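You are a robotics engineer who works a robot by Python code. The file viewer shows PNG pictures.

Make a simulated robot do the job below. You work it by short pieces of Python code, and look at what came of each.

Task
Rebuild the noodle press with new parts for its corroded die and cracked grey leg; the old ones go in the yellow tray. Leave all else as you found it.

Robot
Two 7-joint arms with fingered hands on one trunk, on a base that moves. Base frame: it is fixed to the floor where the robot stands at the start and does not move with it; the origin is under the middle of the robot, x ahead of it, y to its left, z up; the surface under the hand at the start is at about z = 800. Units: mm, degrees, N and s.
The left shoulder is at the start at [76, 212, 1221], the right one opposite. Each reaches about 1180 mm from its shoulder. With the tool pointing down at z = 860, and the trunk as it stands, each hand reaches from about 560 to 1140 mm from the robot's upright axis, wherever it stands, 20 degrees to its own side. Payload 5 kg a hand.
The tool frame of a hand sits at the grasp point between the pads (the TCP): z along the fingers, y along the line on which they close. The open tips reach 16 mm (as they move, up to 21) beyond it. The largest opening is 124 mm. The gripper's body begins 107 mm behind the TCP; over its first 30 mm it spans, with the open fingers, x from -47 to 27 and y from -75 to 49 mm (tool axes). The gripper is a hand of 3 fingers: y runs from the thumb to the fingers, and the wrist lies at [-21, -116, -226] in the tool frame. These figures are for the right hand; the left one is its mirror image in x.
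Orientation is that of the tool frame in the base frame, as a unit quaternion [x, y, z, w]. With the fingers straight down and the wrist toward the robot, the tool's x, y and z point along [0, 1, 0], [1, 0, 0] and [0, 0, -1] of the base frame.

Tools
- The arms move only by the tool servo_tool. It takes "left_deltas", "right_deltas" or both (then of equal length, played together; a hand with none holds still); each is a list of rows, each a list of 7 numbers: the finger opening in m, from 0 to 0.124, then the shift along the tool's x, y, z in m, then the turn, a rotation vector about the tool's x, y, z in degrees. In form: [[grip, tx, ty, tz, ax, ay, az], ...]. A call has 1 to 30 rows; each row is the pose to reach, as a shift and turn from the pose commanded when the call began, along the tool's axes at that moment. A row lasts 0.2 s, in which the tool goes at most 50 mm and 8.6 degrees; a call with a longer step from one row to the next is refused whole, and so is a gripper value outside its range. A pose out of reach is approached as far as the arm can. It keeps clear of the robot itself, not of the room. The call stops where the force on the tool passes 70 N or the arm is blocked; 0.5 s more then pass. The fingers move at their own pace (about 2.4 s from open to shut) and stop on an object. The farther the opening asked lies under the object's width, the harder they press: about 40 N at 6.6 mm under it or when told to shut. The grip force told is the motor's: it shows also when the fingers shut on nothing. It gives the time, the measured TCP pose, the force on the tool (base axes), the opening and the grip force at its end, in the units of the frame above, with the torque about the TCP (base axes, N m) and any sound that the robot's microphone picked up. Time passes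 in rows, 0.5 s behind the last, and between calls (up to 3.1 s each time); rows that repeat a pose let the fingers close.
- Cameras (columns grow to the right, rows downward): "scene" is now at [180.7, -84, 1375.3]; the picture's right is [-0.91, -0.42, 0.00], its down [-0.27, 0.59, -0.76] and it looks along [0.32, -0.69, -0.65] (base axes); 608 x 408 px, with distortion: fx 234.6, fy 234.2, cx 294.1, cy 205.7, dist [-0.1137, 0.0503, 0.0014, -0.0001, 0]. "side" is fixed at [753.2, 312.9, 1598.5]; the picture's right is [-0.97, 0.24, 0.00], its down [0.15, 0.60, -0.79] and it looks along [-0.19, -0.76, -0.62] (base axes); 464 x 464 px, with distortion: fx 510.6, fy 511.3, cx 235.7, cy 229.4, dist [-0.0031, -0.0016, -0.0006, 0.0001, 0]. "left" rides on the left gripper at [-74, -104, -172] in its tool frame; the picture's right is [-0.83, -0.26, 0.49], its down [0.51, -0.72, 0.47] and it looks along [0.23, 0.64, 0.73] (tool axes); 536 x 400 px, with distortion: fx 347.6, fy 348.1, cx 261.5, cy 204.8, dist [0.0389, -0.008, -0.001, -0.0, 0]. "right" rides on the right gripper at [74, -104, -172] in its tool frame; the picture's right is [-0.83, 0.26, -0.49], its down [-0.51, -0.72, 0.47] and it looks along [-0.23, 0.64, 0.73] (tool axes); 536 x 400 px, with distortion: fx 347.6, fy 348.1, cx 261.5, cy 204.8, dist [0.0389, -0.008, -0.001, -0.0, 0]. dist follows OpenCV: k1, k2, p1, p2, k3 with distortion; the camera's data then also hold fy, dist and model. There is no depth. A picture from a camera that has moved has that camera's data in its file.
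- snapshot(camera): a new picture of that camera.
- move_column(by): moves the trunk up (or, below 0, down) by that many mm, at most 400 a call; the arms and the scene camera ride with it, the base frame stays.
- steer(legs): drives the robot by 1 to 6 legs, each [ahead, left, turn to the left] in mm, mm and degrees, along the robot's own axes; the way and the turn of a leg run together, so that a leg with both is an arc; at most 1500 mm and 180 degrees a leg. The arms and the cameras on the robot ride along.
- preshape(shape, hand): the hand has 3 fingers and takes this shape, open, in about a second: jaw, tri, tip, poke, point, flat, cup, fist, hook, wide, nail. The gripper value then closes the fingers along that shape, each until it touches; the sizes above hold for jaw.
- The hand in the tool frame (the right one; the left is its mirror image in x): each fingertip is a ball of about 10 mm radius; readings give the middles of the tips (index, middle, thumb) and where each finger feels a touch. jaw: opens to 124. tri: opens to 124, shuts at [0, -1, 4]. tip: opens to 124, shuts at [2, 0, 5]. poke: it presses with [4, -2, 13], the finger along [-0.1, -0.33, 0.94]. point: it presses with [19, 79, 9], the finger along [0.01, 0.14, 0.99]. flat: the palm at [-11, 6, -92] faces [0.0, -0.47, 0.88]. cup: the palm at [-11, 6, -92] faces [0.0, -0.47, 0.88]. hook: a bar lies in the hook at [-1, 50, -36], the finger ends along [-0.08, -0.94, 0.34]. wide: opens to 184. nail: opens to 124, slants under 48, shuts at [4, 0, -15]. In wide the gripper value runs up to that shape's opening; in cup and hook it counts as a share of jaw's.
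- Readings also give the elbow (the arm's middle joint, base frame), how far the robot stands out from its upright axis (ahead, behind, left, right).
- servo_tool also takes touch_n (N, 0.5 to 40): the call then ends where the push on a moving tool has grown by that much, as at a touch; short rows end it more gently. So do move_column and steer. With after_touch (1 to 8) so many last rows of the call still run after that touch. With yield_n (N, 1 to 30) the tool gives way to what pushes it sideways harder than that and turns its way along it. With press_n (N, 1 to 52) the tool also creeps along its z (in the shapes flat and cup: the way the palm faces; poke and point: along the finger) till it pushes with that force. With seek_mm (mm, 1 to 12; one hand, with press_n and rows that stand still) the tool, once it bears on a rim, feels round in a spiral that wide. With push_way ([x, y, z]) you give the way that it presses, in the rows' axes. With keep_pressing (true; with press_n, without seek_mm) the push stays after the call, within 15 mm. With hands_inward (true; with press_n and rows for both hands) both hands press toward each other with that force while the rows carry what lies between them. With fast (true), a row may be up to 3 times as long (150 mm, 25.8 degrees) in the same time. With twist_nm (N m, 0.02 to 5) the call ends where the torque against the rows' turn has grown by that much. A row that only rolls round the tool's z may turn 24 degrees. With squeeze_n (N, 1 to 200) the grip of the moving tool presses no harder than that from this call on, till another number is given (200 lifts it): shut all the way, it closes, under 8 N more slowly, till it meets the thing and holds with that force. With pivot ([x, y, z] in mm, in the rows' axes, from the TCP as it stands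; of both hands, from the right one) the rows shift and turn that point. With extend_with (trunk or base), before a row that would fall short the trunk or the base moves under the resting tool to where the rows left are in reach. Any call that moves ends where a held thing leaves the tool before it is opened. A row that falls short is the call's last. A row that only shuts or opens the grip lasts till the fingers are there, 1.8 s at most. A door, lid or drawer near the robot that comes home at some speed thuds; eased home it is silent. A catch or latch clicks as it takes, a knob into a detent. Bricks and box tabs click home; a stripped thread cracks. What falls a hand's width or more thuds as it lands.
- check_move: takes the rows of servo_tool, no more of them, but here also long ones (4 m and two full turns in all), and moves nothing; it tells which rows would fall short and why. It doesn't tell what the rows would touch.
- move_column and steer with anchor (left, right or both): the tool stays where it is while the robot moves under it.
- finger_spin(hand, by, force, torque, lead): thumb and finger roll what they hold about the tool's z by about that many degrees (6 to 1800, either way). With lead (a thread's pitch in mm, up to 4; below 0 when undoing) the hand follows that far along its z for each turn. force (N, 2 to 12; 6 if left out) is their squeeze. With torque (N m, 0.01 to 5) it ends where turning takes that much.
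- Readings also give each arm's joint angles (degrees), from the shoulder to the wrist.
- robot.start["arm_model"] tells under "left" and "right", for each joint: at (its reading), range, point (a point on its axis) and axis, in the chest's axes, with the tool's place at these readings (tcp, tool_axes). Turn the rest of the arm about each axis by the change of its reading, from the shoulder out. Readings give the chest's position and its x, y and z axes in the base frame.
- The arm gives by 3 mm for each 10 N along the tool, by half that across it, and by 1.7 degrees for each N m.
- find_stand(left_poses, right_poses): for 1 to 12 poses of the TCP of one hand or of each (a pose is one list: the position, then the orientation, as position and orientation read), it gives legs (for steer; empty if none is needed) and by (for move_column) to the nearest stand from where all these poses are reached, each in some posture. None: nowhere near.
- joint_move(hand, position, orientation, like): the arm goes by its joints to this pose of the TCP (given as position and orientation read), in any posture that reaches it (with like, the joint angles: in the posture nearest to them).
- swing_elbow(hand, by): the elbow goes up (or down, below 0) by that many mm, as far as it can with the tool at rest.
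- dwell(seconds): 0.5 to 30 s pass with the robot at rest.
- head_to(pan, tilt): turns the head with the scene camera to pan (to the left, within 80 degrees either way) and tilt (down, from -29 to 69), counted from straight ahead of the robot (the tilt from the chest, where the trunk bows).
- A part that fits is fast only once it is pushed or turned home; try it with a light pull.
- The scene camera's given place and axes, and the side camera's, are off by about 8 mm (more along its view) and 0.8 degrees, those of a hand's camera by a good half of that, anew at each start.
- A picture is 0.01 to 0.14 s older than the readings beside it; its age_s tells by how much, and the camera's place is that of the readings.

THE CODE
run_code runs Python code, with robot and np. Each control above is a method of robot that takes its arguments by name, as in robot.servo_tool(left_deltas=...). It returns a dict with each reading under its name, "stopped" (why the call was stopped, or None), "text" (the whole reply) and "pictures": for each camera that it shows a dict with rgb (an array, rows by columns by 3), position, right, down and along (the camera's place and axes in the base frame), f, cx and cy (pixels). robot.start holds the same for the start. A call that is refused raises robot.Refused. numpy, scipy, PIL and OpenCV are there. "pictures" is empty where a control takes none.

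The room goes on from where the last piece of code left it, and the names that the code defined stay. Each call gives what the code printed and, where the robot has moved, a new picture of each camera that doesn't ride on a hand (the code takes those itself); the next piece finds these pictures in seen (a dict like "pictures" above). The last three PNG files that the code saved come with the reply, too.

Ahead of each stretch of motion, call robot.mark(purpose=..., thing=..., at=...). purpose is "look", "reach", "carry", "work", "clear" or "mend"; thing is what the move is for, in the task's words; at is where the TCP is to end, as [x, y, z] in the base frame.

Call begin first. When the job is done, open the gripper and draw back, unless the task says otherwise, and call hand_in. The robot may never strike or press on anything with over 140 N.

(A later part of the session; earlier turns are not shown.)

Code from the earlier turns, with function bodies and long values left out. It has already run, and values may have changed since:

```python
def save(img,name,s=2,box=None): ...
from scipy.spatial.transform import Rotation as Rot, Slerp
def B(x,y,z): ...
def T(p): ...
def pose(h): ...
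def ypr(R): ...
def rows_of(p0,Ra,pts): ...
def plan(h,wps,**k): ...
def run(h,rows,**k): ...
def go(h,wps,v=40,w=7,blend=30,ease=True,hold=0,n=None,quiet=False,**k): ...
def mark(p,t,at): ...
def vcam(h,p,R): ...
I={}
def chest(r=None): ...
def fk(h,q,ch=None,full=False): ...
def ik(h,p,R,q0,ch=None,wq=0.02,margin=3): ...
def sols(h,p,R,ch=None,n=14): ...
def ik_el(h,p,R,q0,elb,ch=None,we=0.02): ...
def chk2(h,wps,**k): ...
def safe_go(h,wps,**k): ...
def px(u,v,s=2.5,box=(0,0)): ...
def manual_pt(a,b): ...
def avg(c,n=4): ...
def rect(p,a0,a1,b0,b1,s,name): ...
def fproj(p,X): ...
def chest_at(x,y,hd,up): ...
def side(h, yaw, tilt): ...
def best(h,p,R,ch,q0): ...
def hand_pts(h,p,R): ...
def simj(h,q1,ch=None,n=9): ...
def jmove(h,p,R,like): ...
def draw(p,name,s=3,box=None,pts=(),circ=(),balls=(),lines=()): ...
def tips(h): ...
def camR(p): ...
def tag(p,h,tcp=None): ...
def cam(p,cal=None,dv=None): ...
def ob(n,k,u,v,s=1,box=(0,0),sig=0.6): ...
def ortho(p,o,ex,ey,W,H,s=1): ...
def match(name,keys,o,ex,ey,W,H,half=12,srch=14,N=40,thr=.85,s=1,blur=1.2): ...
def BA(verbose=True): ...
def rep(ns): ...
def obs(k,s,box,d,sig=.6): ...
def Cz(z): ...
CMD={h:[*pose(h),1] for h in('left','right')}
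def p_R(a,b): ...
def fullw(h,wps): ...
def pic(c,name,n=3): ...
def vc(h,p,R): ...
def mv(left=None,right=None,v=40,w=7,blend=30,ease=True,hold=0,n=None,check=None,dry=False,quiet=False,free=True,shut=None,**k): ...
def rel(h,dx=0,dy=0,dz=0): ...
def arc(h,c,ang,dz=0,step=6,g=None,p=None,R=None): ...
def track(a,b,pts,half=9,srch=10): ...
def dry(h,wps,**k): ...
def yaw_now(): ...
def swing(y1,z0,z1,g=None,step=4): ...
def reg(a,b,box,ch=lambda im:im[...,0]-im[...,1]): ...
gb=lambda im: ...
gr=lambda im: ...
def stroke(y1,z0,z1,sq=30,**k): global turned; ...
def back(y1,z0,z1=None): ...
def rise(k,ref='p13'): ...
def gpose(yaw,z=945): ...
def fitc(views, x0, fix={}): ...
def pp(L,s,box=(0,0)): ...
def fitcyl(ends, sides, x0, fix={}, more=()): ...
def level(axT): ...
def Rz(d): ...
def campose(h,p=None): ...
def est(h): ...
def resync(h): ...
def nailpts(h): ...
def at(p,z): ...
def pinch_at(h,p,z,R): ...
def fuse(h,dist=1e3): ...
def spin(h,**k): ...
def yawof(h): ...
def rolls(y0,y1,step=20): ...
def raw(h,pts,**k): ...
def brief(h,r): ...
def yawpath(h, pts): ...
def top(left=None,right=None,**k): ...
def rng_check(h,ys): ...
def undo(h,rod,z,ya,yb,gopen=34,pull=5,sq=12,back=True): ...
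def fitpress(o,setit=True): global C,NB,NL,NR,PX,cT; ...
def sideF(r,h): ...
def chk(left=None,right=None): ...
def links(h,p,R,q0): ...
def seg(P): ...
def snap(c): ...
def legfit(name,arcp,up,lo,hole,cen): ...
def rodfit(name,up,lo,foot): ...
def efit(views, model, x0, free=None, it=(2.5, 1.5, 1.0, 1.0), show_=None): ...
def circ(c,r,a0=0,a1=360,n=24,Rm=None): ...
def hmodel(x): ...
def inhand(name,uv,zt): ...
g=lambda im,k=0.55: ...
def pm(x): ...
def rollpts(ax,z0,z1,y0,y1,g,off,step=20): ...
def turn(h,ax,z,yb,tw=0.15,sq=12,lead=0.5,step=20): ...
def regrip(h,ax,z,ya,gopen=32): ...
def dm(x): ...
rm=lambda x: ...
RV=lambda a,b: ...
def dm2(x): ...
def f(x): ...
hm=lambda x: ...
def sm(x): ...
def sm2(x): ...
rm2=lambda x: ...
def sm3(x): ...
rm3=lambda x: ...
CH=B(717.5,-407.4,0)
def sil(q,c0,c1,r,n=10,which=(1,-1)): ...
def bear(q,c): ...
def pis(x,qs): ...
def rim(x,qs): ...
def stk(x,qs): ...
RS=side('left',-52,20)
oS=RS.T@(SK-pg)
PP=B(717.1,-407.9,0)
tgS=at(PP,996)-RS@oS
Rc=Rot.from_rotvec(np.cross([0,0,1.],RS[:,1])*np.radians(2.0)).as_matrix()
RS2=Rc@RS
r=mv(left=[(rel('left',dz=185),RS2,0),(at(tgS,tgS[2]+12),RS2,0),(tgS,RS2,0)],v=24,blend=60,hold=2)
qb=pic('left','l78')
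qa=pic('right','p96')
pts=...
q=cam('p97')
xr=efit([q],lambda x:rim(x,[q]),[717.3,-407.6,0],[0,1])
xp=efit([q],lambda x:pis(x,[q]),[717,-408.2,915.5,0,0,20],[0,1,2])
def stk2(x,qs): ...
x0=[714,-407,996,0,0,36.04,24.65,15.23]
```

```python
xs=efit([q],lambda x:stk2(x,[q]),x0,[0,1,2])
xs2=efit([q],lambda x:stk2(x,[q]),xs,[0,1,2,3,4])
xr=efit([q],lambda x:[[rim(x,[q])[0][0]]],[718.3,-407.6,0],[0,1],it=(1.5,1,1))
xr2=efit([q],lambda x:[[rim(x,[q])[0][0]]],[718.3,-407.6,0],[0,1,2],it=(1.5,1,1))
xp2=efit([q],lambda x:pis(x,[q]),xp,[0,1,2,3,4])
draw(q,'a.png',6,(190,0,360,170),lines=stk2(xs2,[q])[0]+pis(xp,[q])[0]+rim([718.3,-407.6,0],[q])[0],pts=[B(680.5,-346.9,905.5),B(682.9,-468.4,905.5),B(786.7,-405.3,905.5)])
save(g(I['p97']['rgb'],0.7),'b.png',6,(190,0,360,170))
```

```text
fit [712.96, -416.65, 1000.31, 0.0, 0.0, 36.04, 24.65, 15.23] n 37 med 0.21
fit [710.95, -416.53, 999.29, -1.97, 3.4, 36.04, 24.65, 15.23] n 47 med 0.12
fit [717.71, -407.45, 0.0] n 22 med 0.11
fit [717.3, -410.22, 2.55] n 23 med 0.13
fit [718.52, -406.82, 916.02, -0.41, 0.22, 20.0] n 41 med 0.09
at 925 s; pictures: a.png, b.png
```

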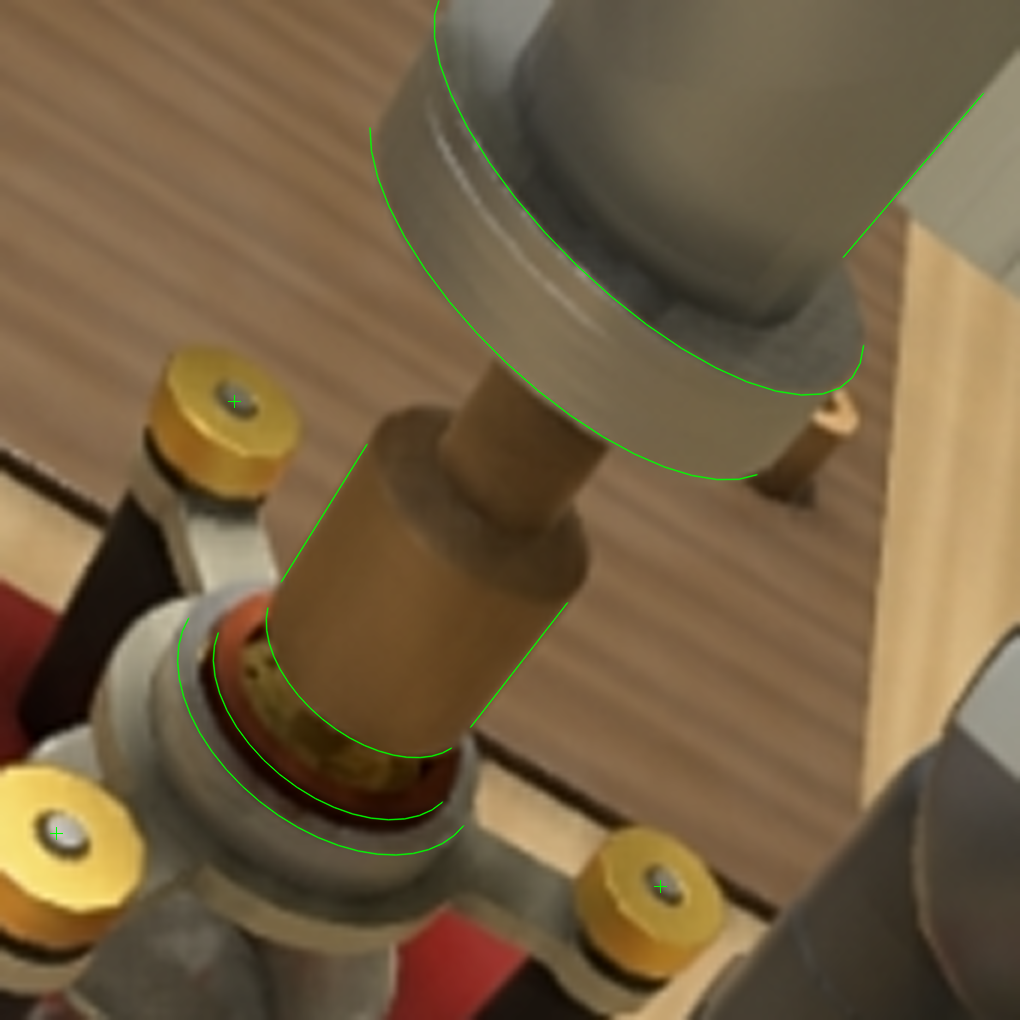

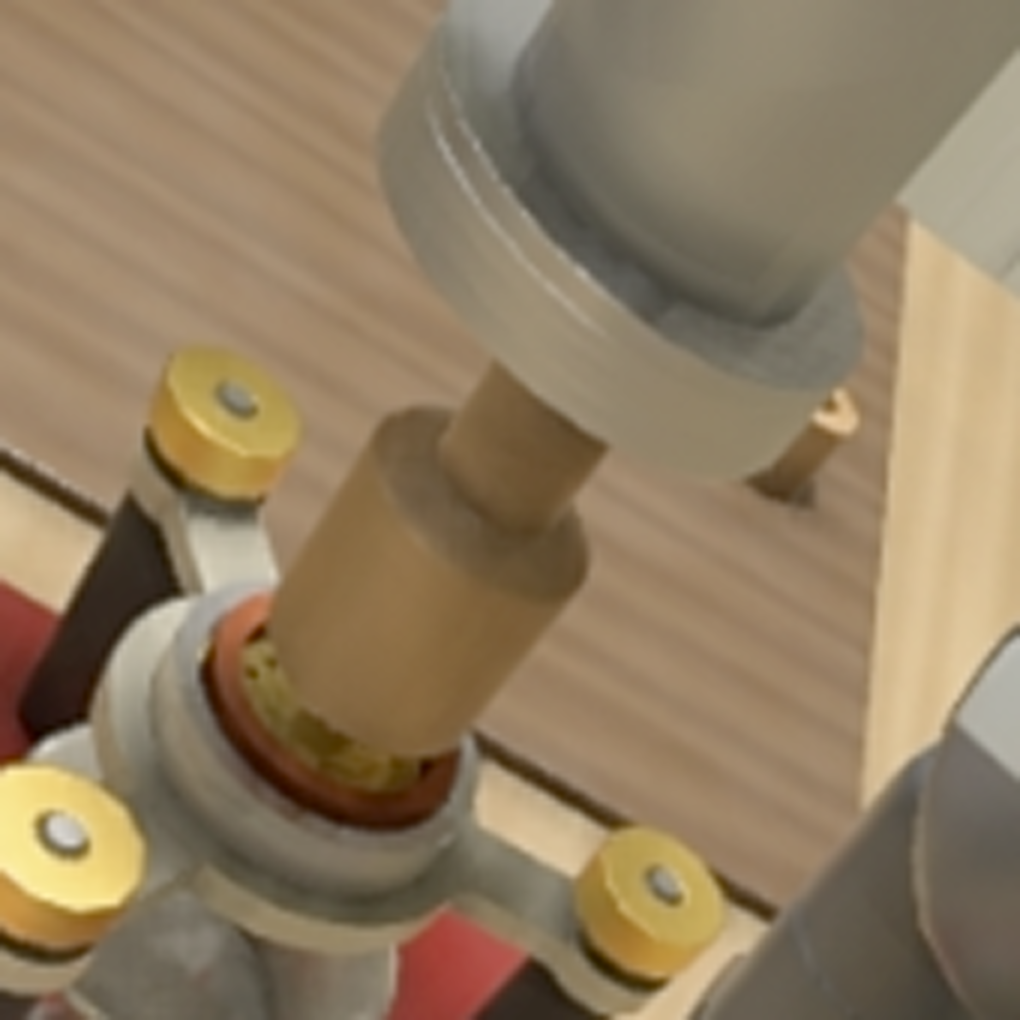

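```python
pe,Re=est('left')
print('pred bottom',T(pe+Re@oS),T(CMD['left'][0]+CMD['left'][1]@oS))
uS=RS.T@np.array([0,0,1.])
print('axis',T(Re@uS)*57.3,T(CMD['left'][1]@uS)*57.3, T(pose('left')[1]@uS)*57.3)
print('l76 hand',T(I['l76']['t']),T(I['l76']['R']@uS)*57.3)
u=T(Re@uS)*57.3
b=T(pe+Re@oS)
x1=[b[0],b[1],b[2],-u[1],u[0],36.04,24.65,15.23]
print(x1)
xs3=efit([q],lambda x:stk2(x,[q]),x1,[0,2])
xs4=efit([q],lambda x:stk2(x,[q]),xs3,[0,2,4,5])
xs5=efit([q],lambda x:stk2(x,[q]),xs3,[0,2,4,5,6,7])
draw(q,'a.png',6,(220,0,390,120),lines=stk2(x1,[q])[0])
draw(q,'b.png',6,(220,0,390,120),lines=stk2(xs5,[q])[0])
```

```text
pred bottom [ 714.8 -409.3  996. ] [ 715.4 -409.2  996.1]
axis [ 1.5  1.2 57.3] [ 1.6  1.2 57.3] [ 1.6  1.3 57.3]
l76 hand [ 794.4 -194.5  865.9] [-0.  -0.1 57.3]
[np.float64(714.7610927882823), np.float64(-409.25626586201497), np.float64(996.0423051001458), np.float64(-1.1508552076305134), np.float64(1.5420565866810372), 36.04, 24.65, 15.23]
fit [713.63, -409.26, 995.43, -1.15, 1.54, 36.04, 24.65, 15.23] n 40 med 0.4
fit [712.6, -409.26, 996.28, -1.15, 3.38, 36.49, 24.65, 15.23] n 39 med 0.19
fit [712.64, -409.26, 995.16, -1.15, 2.99, 36.13, 24.92, 16.41] n 48 med 0.08
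at 925 s; pictures: a.png, b.png
```

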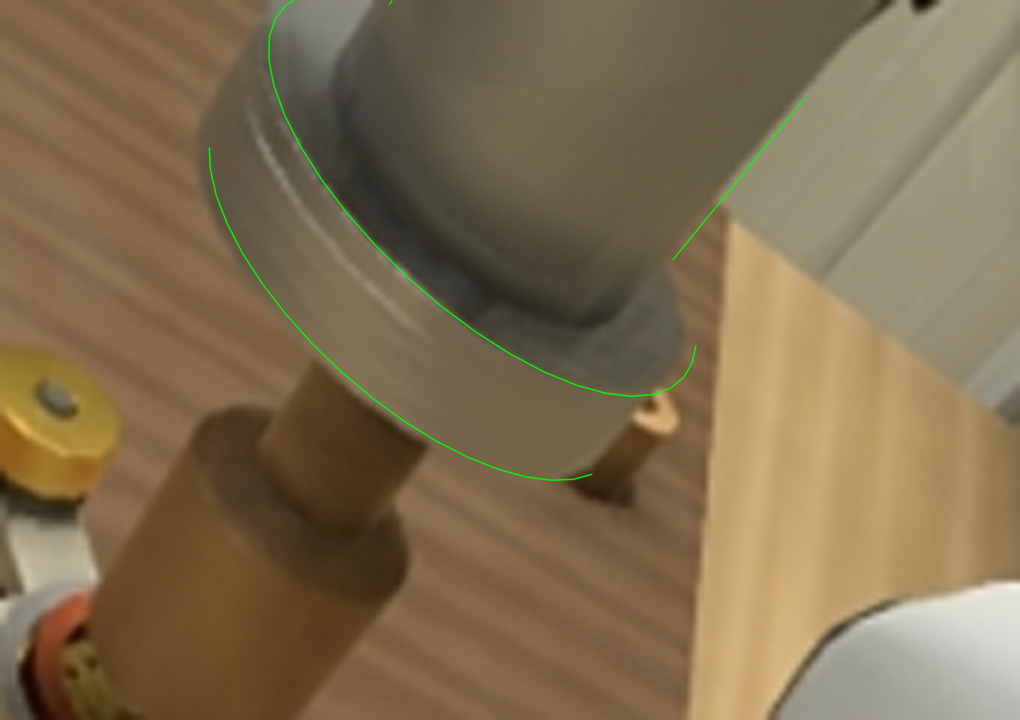

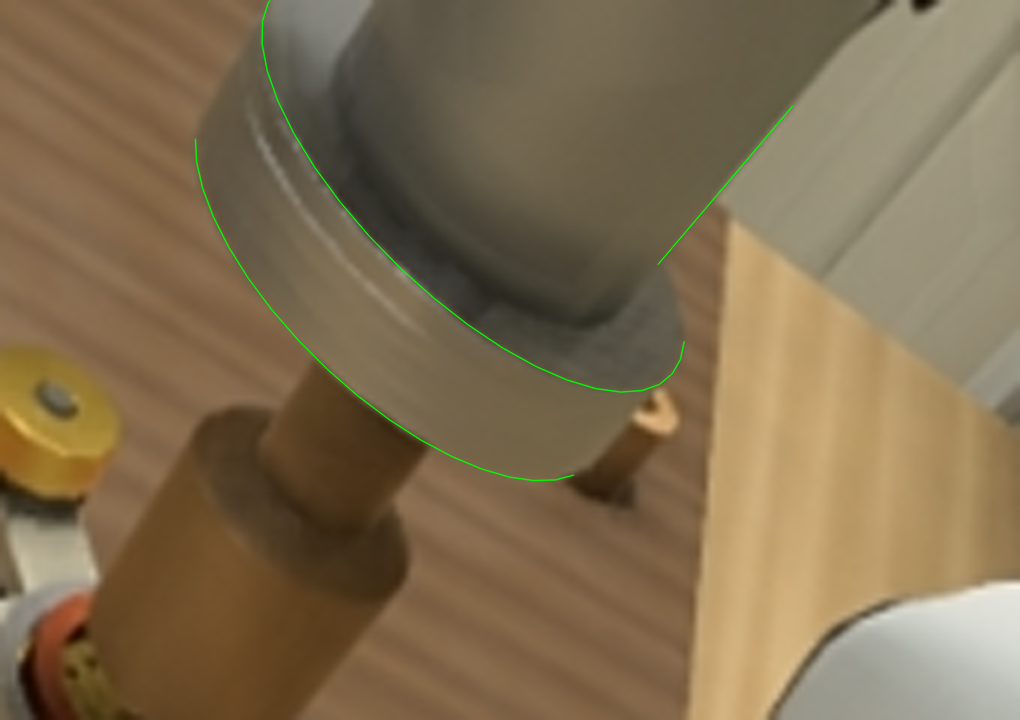

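```python
pic('side','d12',8);pic('scene','s4',8)
def stkall(x,q):
    c=B(x[0],x[1],x[2]);Rm=RV(x[3],x[4]);u=Rm[:,2]
    return [circ(c,36,0,360,30,Rm),circ(c+15.5*u,36,0,360,30,Rm),circ(c+85*u,30,0,360,30,Rm),np.linspace(c,c+230*u,5)]
for nm,f in(('d12','a.png'),('s4','b.png')):
    qq=cam(nm);u=fproj(qq,B(715,-408,1060)[None])[0];print(nm,u,bear(qq,B(715,-408,1060)),T(qq['position']))
    hw=75 if nm=='d12' else 65
    bx=(int(u[0]-hw),max(0,int(u[1]-hw)),int(u[0]+hw),int(u[1]+hw))
    draw(qq,f,6,bx,lines=stkall(xs5,qq))
draw(cam('l79'),'c.png',2,None,lines=stkall(xs5,qq)+stkall(x1,qq)[-1:])
```

```text
d12 [242.1 140.1] 99.02053311471786 [ 555.9  594.  1599.3]
s4 [318.8 183. ] 160.19839755203728 [ 146.9 -203.5 1499.2]
at 925 s; pictures: a.png, b.png, c.png
```

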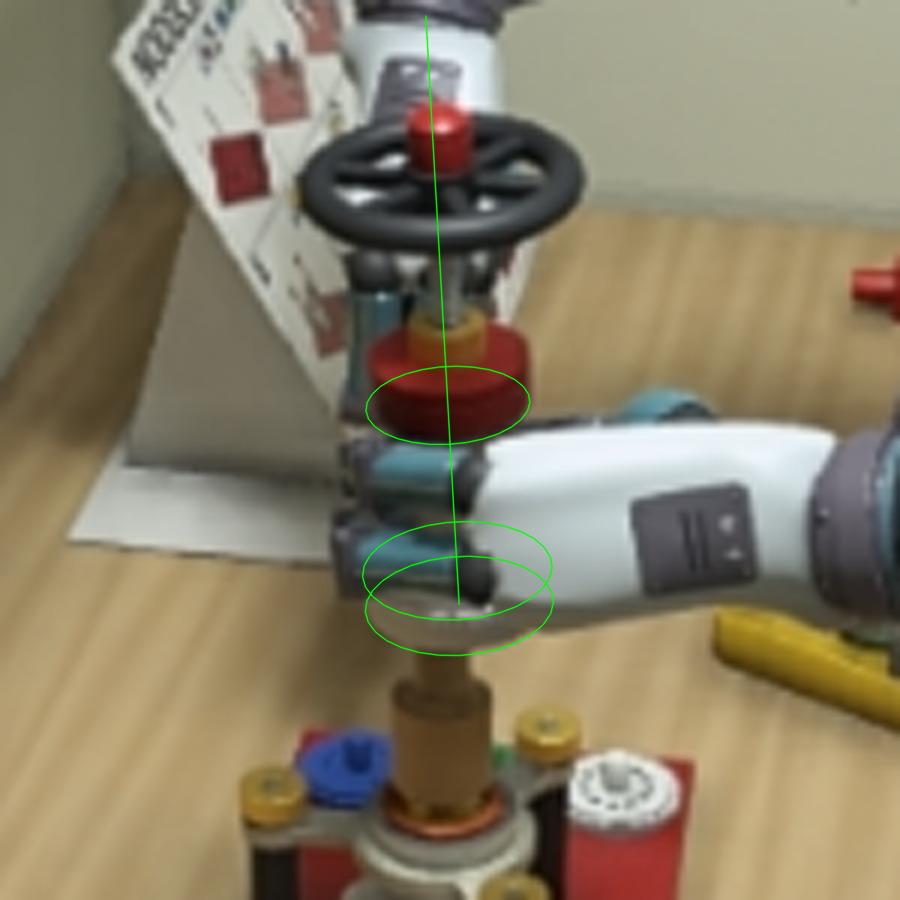

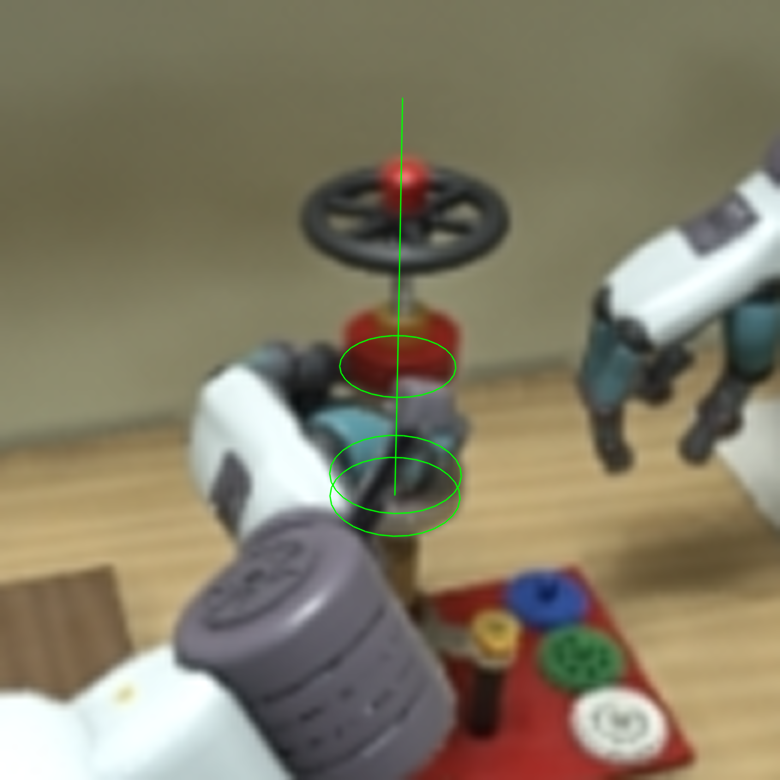

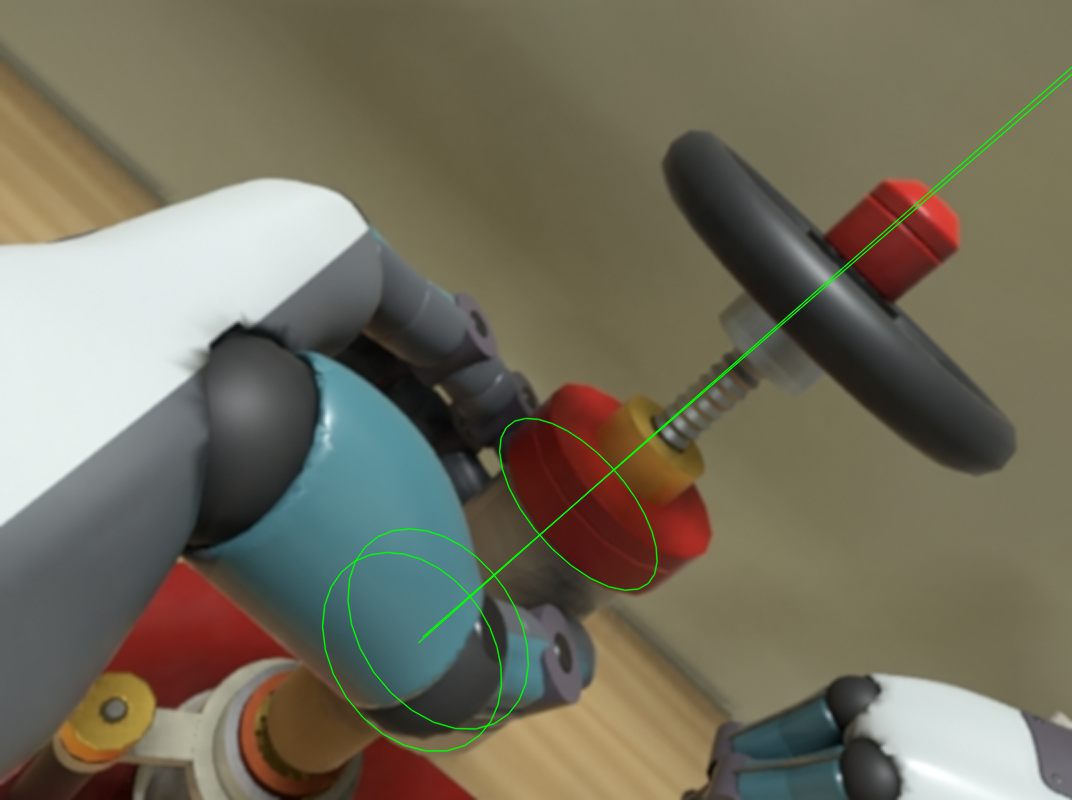

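```python
def lat(q,z0,z1,r,l0=0,c=(717.1,-407.9),n=8,it=(2.5,1.5,1,1),ret=False):
    c0=B(c[0],c[1],0);v=c0-q['position'];v[2]=0;v/=np.linalg.norm(v);e=np.array([v[1],-v[0],0])
    m=lambda x:[sil(q,at(c0+e*x[0],z0),at(c0+e*x[0],z1),x[1],n)]
    x=efit([q],m,[l0,r],it=it)
    return (x,m(x)[0],T(e)) if ret else x
L={}
for nm,fe in (('d12',[(925,945,20,0),(1085,1096,30,0),(1173,1183,11,0),(999,1008,36,5)]),('s4',[(1085,1096,30,1),(1173,1183,11,1)]),('l79',[(920,930,20,0),(1083,1096,30,1),(1103,1111,13,1),(1168,1181,11,1)])):
    qq=cam(nm);Ls=[]
    for z0,z1,r,l0 in fe:
        print(nm,z0,end=' ');x,l,e=lat(qq,z0,z1,r,l0,ret=True);Ls+=l
    print('e',e)
    if nm!='l79':
        u=fproj(qq,B(715,-408,1060)[None])[0];hw=75 if nm=='d12' else 65
        draw(qq,'a.png' if nm=='d12' else 'b.png',6,(int(u[0]-hw),max(0,int(u[1]-hw)),int(u[0]+hw),int(u[1]+hw)),lines=Ls+[np.linspace(B(717.1,-407.9,900),B(717.1,-407.9,1220),8)])
    else: draw(qq,'c.png',2,None,lines=Ls+[np.linspace(B(717.1,-407.9,900),B(717.1,-407.9,1220),8)])
```

```text
d12 925 fit [-1.82, 19.64] n 18 med 0.07
d12 1085 fit [0.86, 28.93] n 18 med 0.08
d12 1173 fit [-3.31, 11.31] n 18 med 0.21
d12 999 fit [5.73, 35.27] n 5 med 0.01
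e [-1.  -0.2  0. ]
s4 1085 fit [1.15, 28.44] n 18 med 0.05
s4 1173 fit [-2.49, 10.38] n 17 med 0.1
e [-0.3 -0.9  0. ]
l79 920 fit [-0.5, 20.99] n 14 med 0.02
l79 1083 fit [1.77, 29.53] n 18 med 0.15
l79 1103 fit [1.26, 14.0] n 18 med 0.19
l79 1168 fit [1.26, 11.26] n 3 med 0.0
e [-0.3 -1.   0. ]
at 925 s; pictures: a.png, b.png, c.png
```

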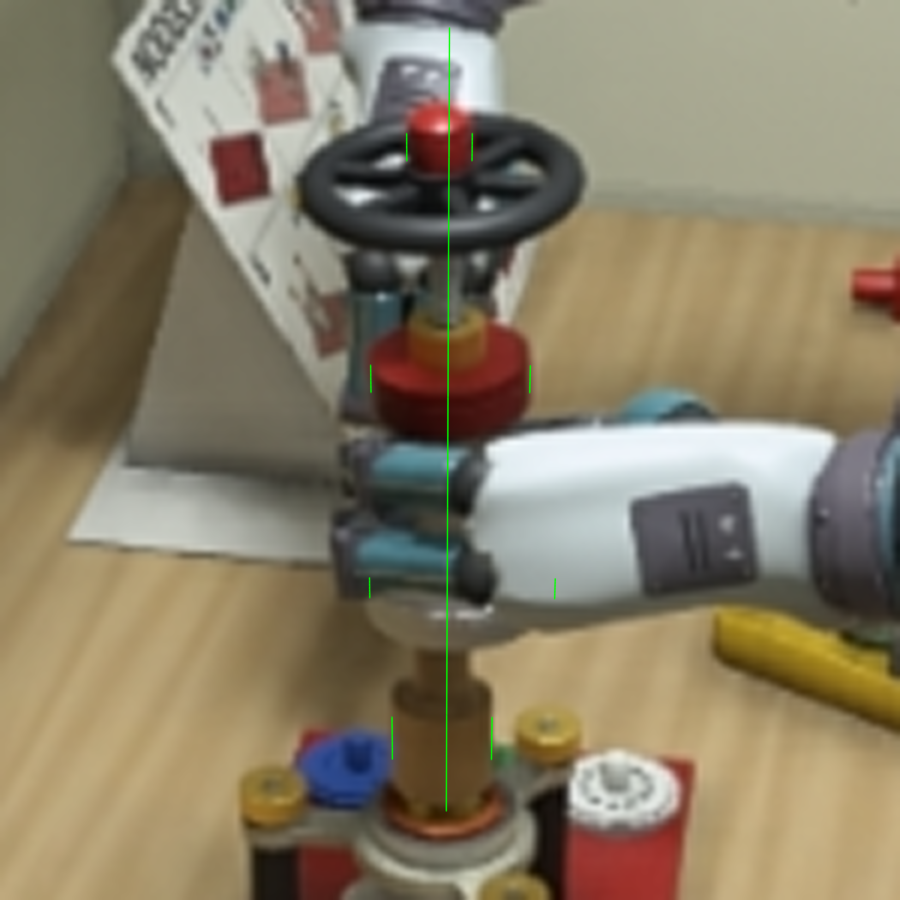

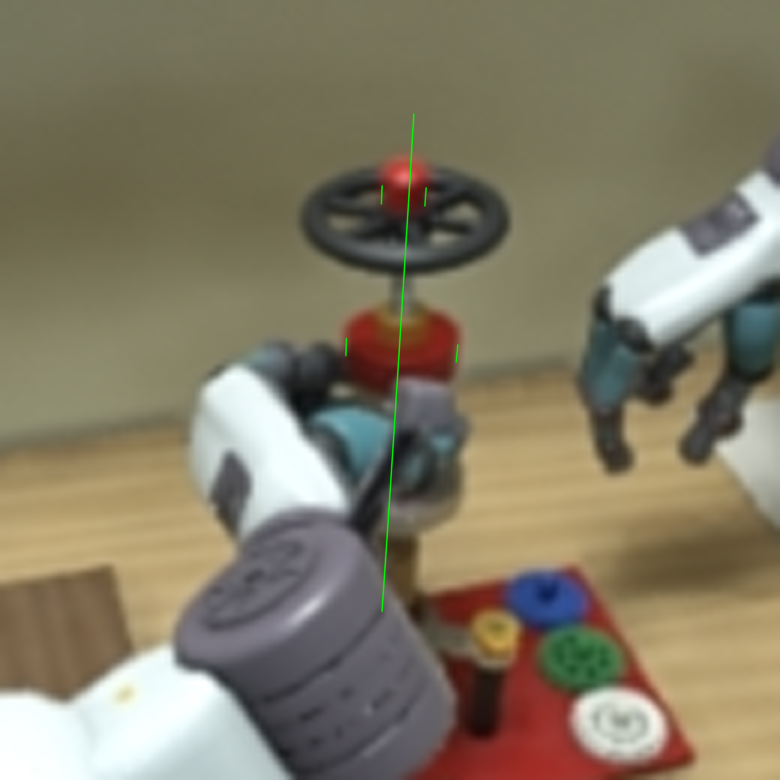

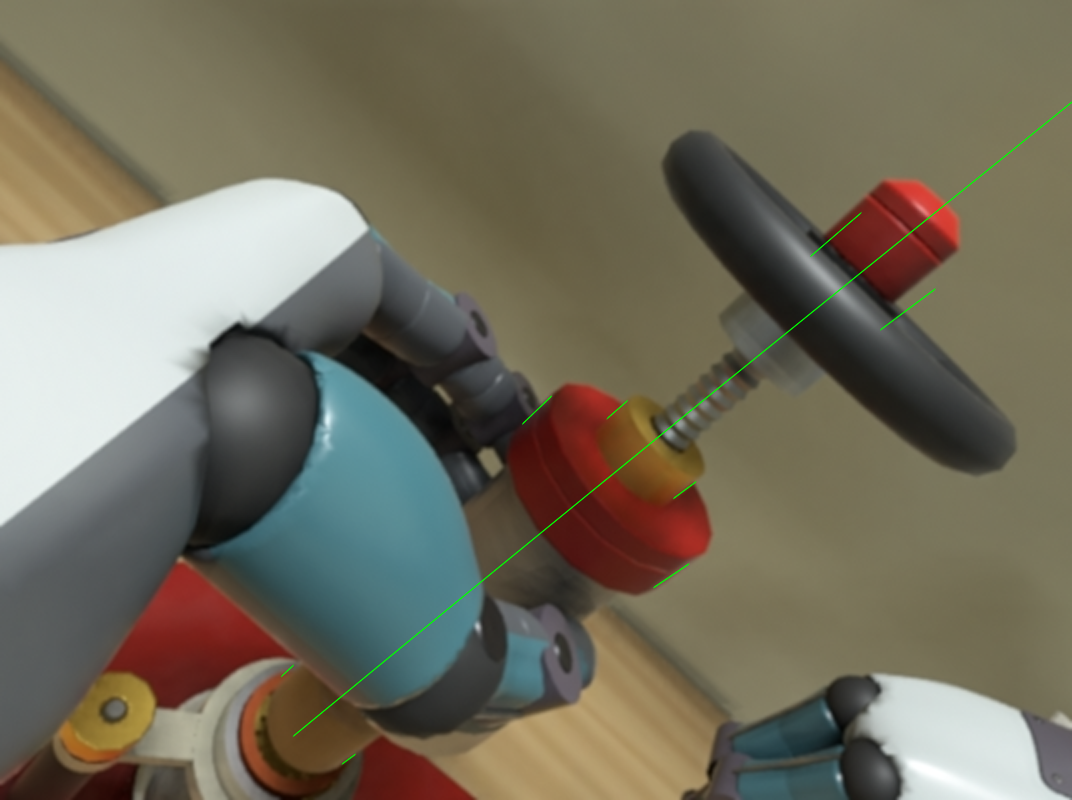

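```python
RS3=RV(1.6,-2.6)@CMD['left'][1]
print(T(RV(1.6,-2.6)@np.array([0,0,1.]))*57.3)
p1=rel('left',3.5,2.6,-12);p2=at(p1,1010)
mark('carry','barrel of the noodle press',at(p1,957))
r=mv(left=[(p1,RS3,0),(p2,RS3,0)],v=6,w=1.2,blend=6,hold=2,touch_n=4,free=False)
print(T(est('left')[0]),T(CMD['left'][0]))
pic('right','p98',5);pic('left','l80',5);pic('side','d13',8)
save(g(I['p98']['rgb'],0.7),'a.png',2);save(g(I['l80']['rgb'],0.7),'b.png',2)
print(track('l79','l80',[(330,225),(345,262),(285,195),(448,92),(478,115),(415,120),(445,150),(340,70),(500,228)]).round(1).tolist())
```

```text
[-2.6 -1.6 57.2]
left T [ 718.3 -399.4 1009.5] ypr [ 38.1   0.8 -70.3] F_T [ 0.4  0.5 -8.2] tq [0.07, -0.03, 0.01] gap 38.8 gf 23.9 q [52.7, 17.5, -59.7, 103.6, -24.0, -66.0, 142.2] elbT [336.9 104.1 973.6]
time_s: 927.4 | left_mean force: [-0.39, -0.33, -8.1] | left_touch: [[-11.7, 20.4, 5.2], [11.4, 21.1, 5.1], [0.0, -26.6, 4.6]] | right_mean force: [-0.22, -0.23, 0.18] | left joints allow a turn about the tool's z of: [240.0, -120.0]
[ 718.  -399.2 1009.6] [ 718.3 -401.2 1010. ]
[[-0.1, 0.8], [-0.6, 1.8], [-0.2, 1.1], [0.5, 2.1], [0.2, 1.7], [0.5, 1.9], [0.0, 1.9], [0.3, 1.6], [-0.5, 1.8]]
at 927 s; pictures: scene, side, a.png, b.png
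```

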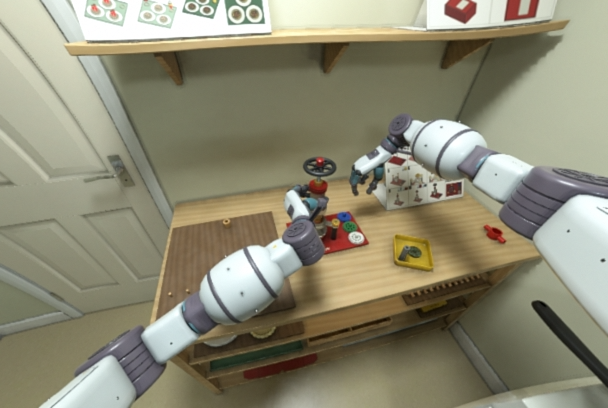

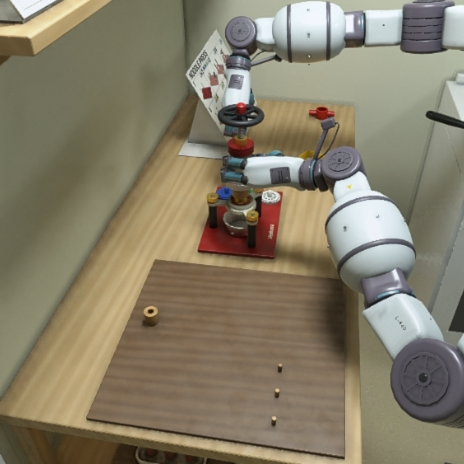

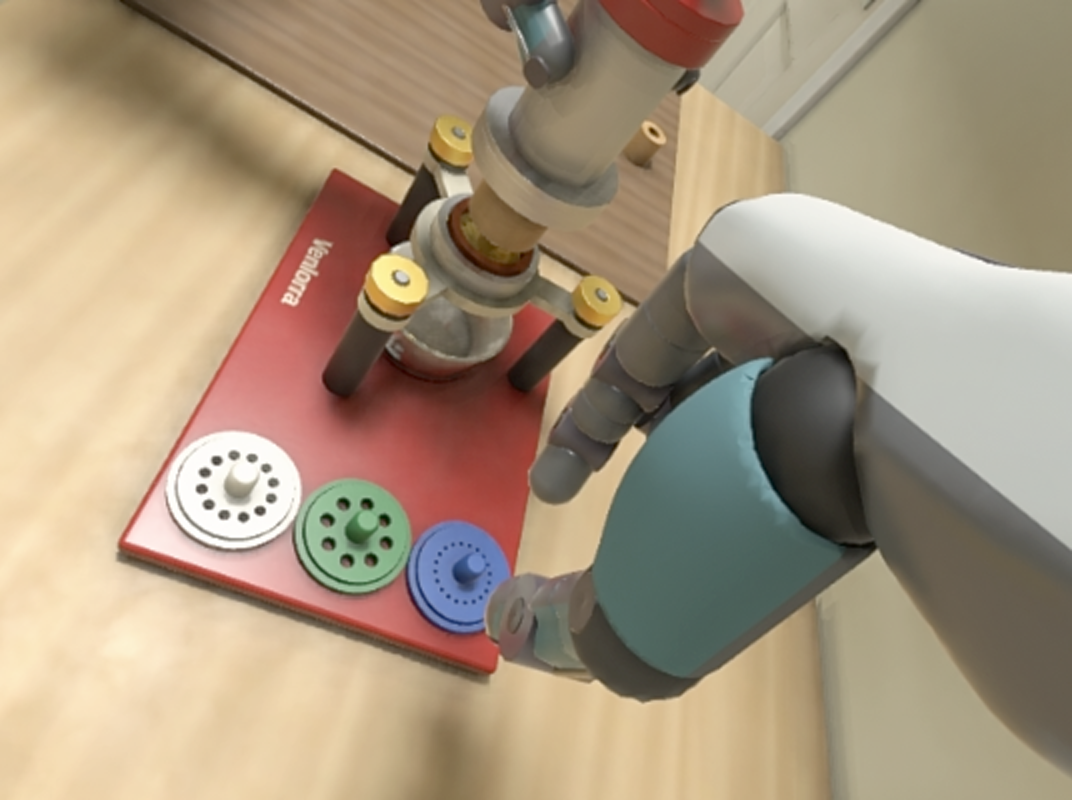

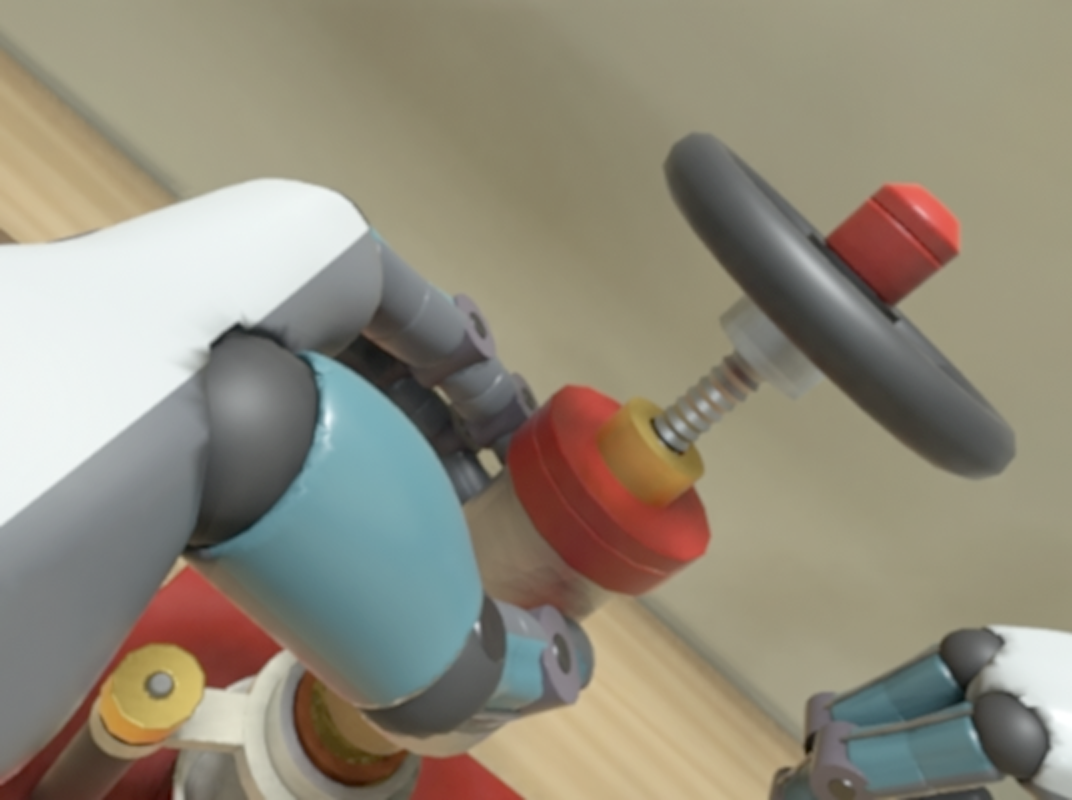

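```python
q=cam('p98')
xp=efit([q],lambda x:[[circ(B(*x[:3]),20,bear(q,B(*x[:3]))-75,bear(q,B(*x[:3]))+75,20)]+sil(q,B(x[0],x[1],x[2]+3),B(x[0],x[1],x[2]+20),20,10)],[718.5,-407,916.2],[0,2])
def stk3(x,qs):
    c=B(x[0],x[1],x[2]);Rm=RV(x[3],x[4]);u=Rm[:,2];out=[]
    for q in qs:
        b=bear(q,c);L=[circ(c,x[5],b-70,b+70,18,Rm),circ(c+x[7]*u,x[5],b-110,b+110,24,Rm)]
        L+=sil(q,c+30*u,c+68*u,x[6],12)+sil(q,c+2*u,c+14*u,x[5],6)+[circ(c+x[8]*u,x[9],b-70,b+70,18,Rm)]
        out.append(L)
    return out
xs=efit([q],lambda x:stk3(x,[q]),[718.5,-407,950.5,0,0,36.1,24.9,16.2,85,29.5],[0,2])
xs=efit([q],lambda x:stk3(x,[q]),xs,[0,2,4,5,6,7,8,9],it=(1.5,1,1))
draw(q,'a.png',6,(200,0,380,160),lines=stk3(xs,[q])[0])
for nm,fe in (('d13',[(905,920,20,-2),(1041,1052,30,-2),(1129,1139,11,-2),(955,964,36,-2)]),('l80',[(1039,1052,30,0),(1059,1067,14,0),(1134,1143,10.5,0)])):
    qq=cam(nm);Ls=[]
    for z0,z1,r,l0 in fe:
        print(nm,z0,end=' ');x,l,e=lat(qq,z0,z1,r,l0,ret=True);Ls+=l
    print('e',e.round(2).tolist())
    if nm=='d13':
        u=fproj(qq,B(715,-408,1010)[None])[0];hw=75
        draw(qq,'b.png',6,(int(u[0]-hw),max(0,int(u[1]-hw)),int(u[0]+hw),int(u[1]+hw)),lines=Ls+[np.linspace(B(717.1,-407.9,900),B(717.1,-407.9,1220),8)])
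    else:
        xr=efit([qq],lambda x:[[circ(B(x[0],x[1],902.8),29.8,70,250,24),circ(B(x[0],x[1],905.5),24.4,70,250,24)]],[717.3,-407.6],it=(3,1.5,1,1))
        draw(qq,'c.png',5,(40,290,260,400),lines=Ls+[circ(B(xr[0],xr[1],902.8),29.8,70,250,24),circ(B(xr[0],xr[1],905.5),24.4,70,250,24),circ(B(717.1,-407.9,951),36,100,300),circ(B(717.1,-407.9,967),36,100,300),circ(B(717.1,-407.9,916),20,70,270)],pts=[B(680.5,-346.9,905.5)])
```

```text
fit [718.62, -407.0, 916.07] n 30 med 0.11
fit [718.73, -407.0, 951.39, 0.0, 0.0, 36.1, 24.9, 16.2, 85.0, 29.5] n 69 med 0.31
fit [718.36, -407.0, 951.33, 0.0, 0.36, 35.6, 24.97, 16.14, 83.6, 27.14] n 77 med 0.12
d13 905 fit [-2.29, 22.96] n 11 med 0.08
d13 1041 fit [-1.37, 28.93] n 17 med 0.1
d13 1129 fit [-1.44, 10.72] n 18 med 0.18
d13 955 fit [-4.38, 38.38] n 4 med 0.03
e [-0.99, -0.16, 0.0]
l80 1039 fit [-0.88, 30.83] n 10 med 0.25
l80 1059 fit [0.0, 14.0] n 2 med 0.0
l80 1134 fit [0.0, 10.5] n 2 med 0.0
e [-0.28, -0.96, 0.0]
fit [717.94, -407.23] n 32 med 0.27
at 927 s; pictures: a.png, b.png, c.png
```

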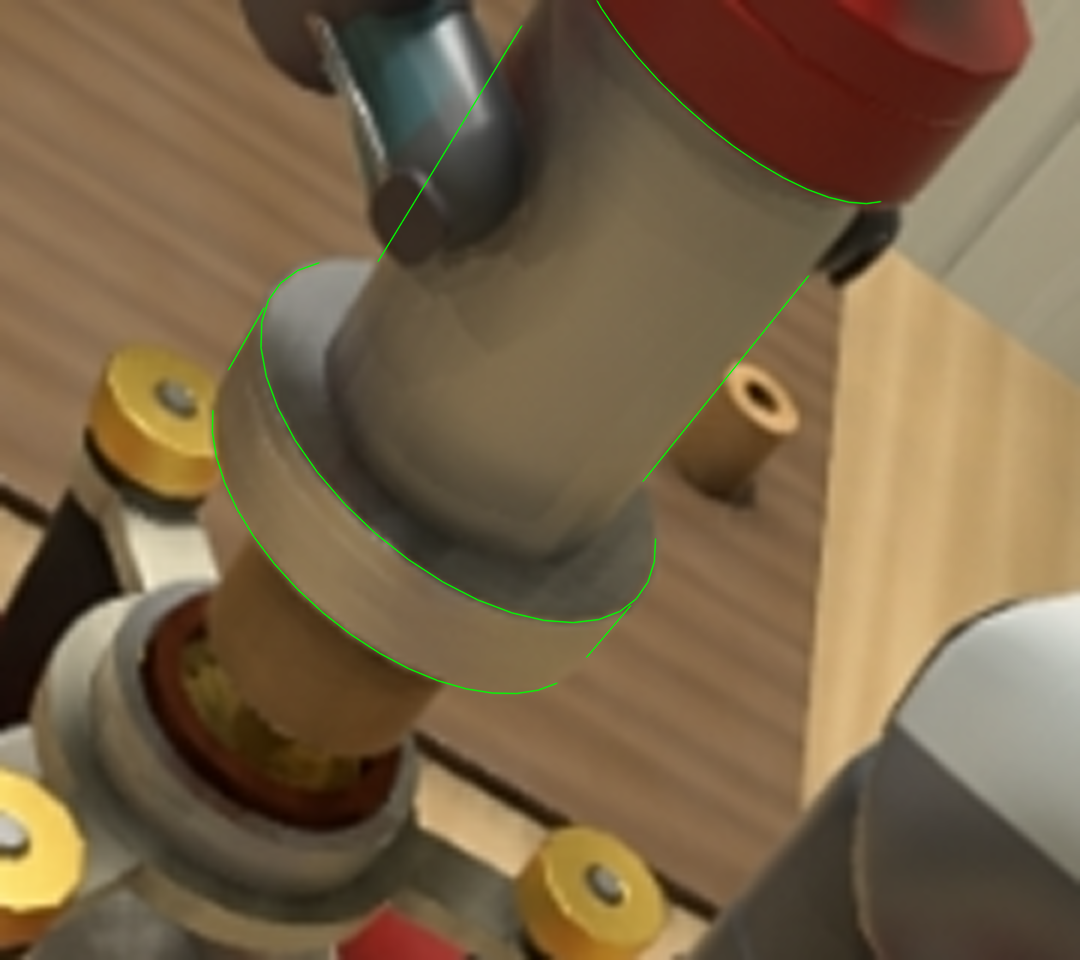

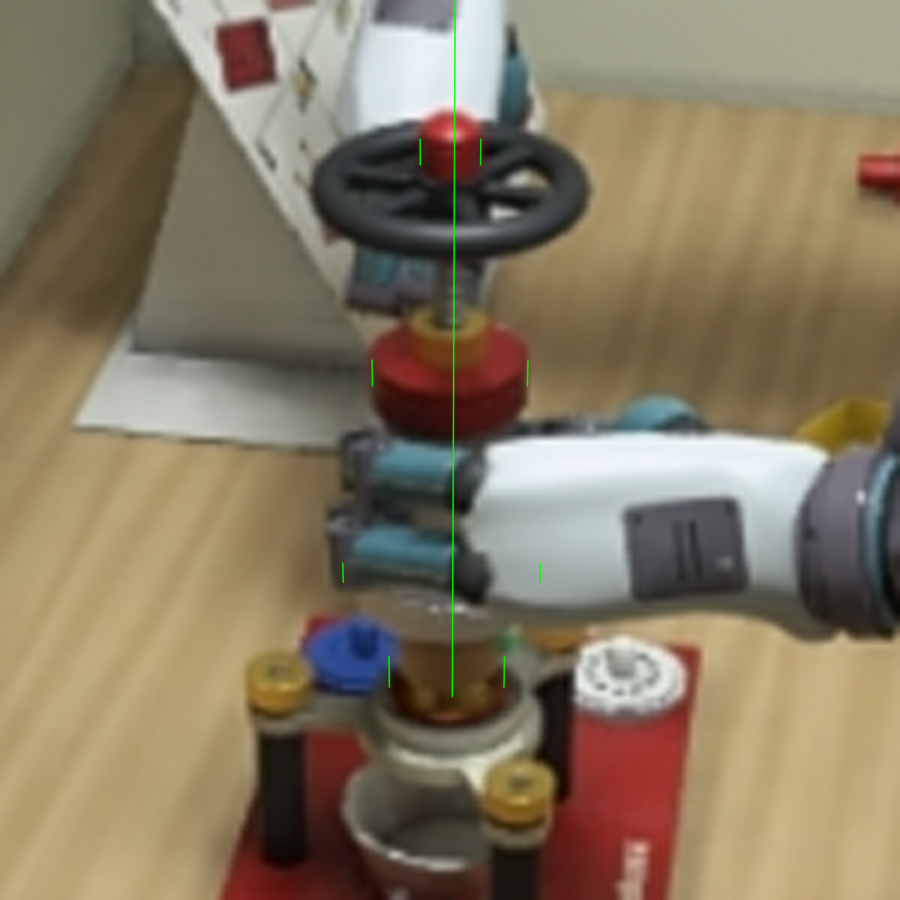

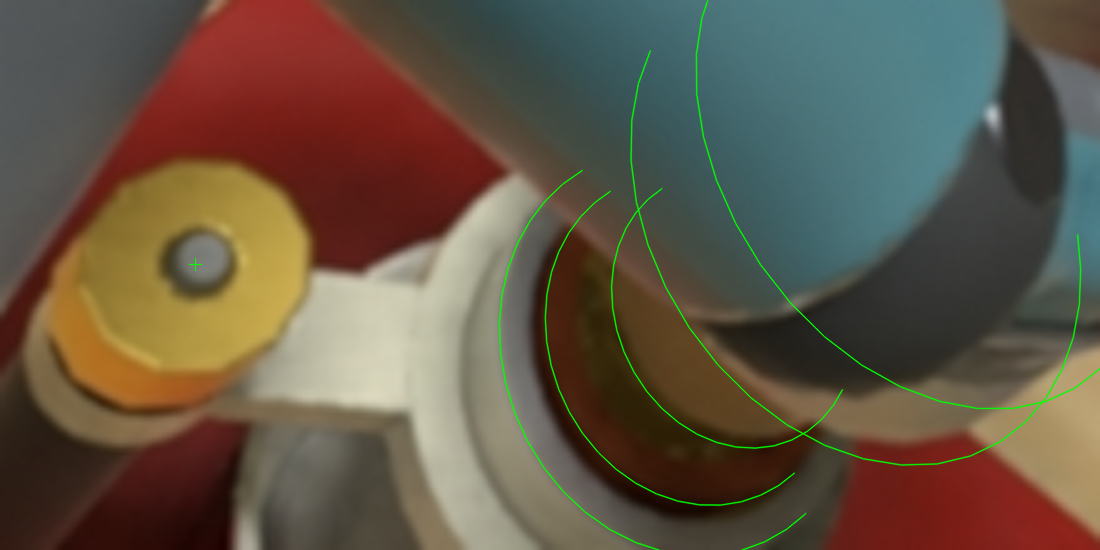

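```python
qq=cam('l80')
a=efit([qq],lambda x:[[circ(B(x[0],x[1],916),20,135,235,20)]],[718,-406.5],it=(3,1.5,1,1))
b=efit([qq],lambda x:[[circ(B(x[0],x[1],951.3),35.7,195,222,20)]],[a[0],-405.5],[1],it=(3,1.5,1,1))
c_=efit([qq],lambda x:[[circ(B(x[0],x[1],905.5),x[2],110,235,24)]],[718,-406.5,25.5],it=(3,1.5,1,1))
draw(qq,'a.png',5,(40,290,260,400),lines=[circ(B(a[0],a[1],916),20,135,235,20),circ(B(b[0],b[1],951.3),35.7,195,222,20),circ(B(c_[0],c_[1],905.5),c_[2],110,235,24)])
Ls=[]
for z0,z1,r,l0 in [(1040,1050,29,0),(1060,1068,13.6,0),(1130,1140,10.8,-1)]:
    x,l,e=lat(qq,z0,z1,r,l0,c=(a[0],a[1]),ret=True,it=(4,2,1,1));Ls+=l
draw(qq,'b.png',3,(230,50,520,320),lines=Ls+[np.linspace(B(a[0],a[1],900),B(a[0],a[1],1220),8)])
```

```text
fit [718.68, -407.57] n 21 med 0.1
fit [718.68, -406.52] n 21 med 0.38
fit [715.94, -406.7, 25.01] n 27 med 0.09
fit [-1.58, 29.58] n 18 med 0.15
fit [-1.38, 13.96] n 18 med 0.1
fit [-0.76, 10.72] n 18 med 0.09
at 927 s; pictures: a.png, b.png
```

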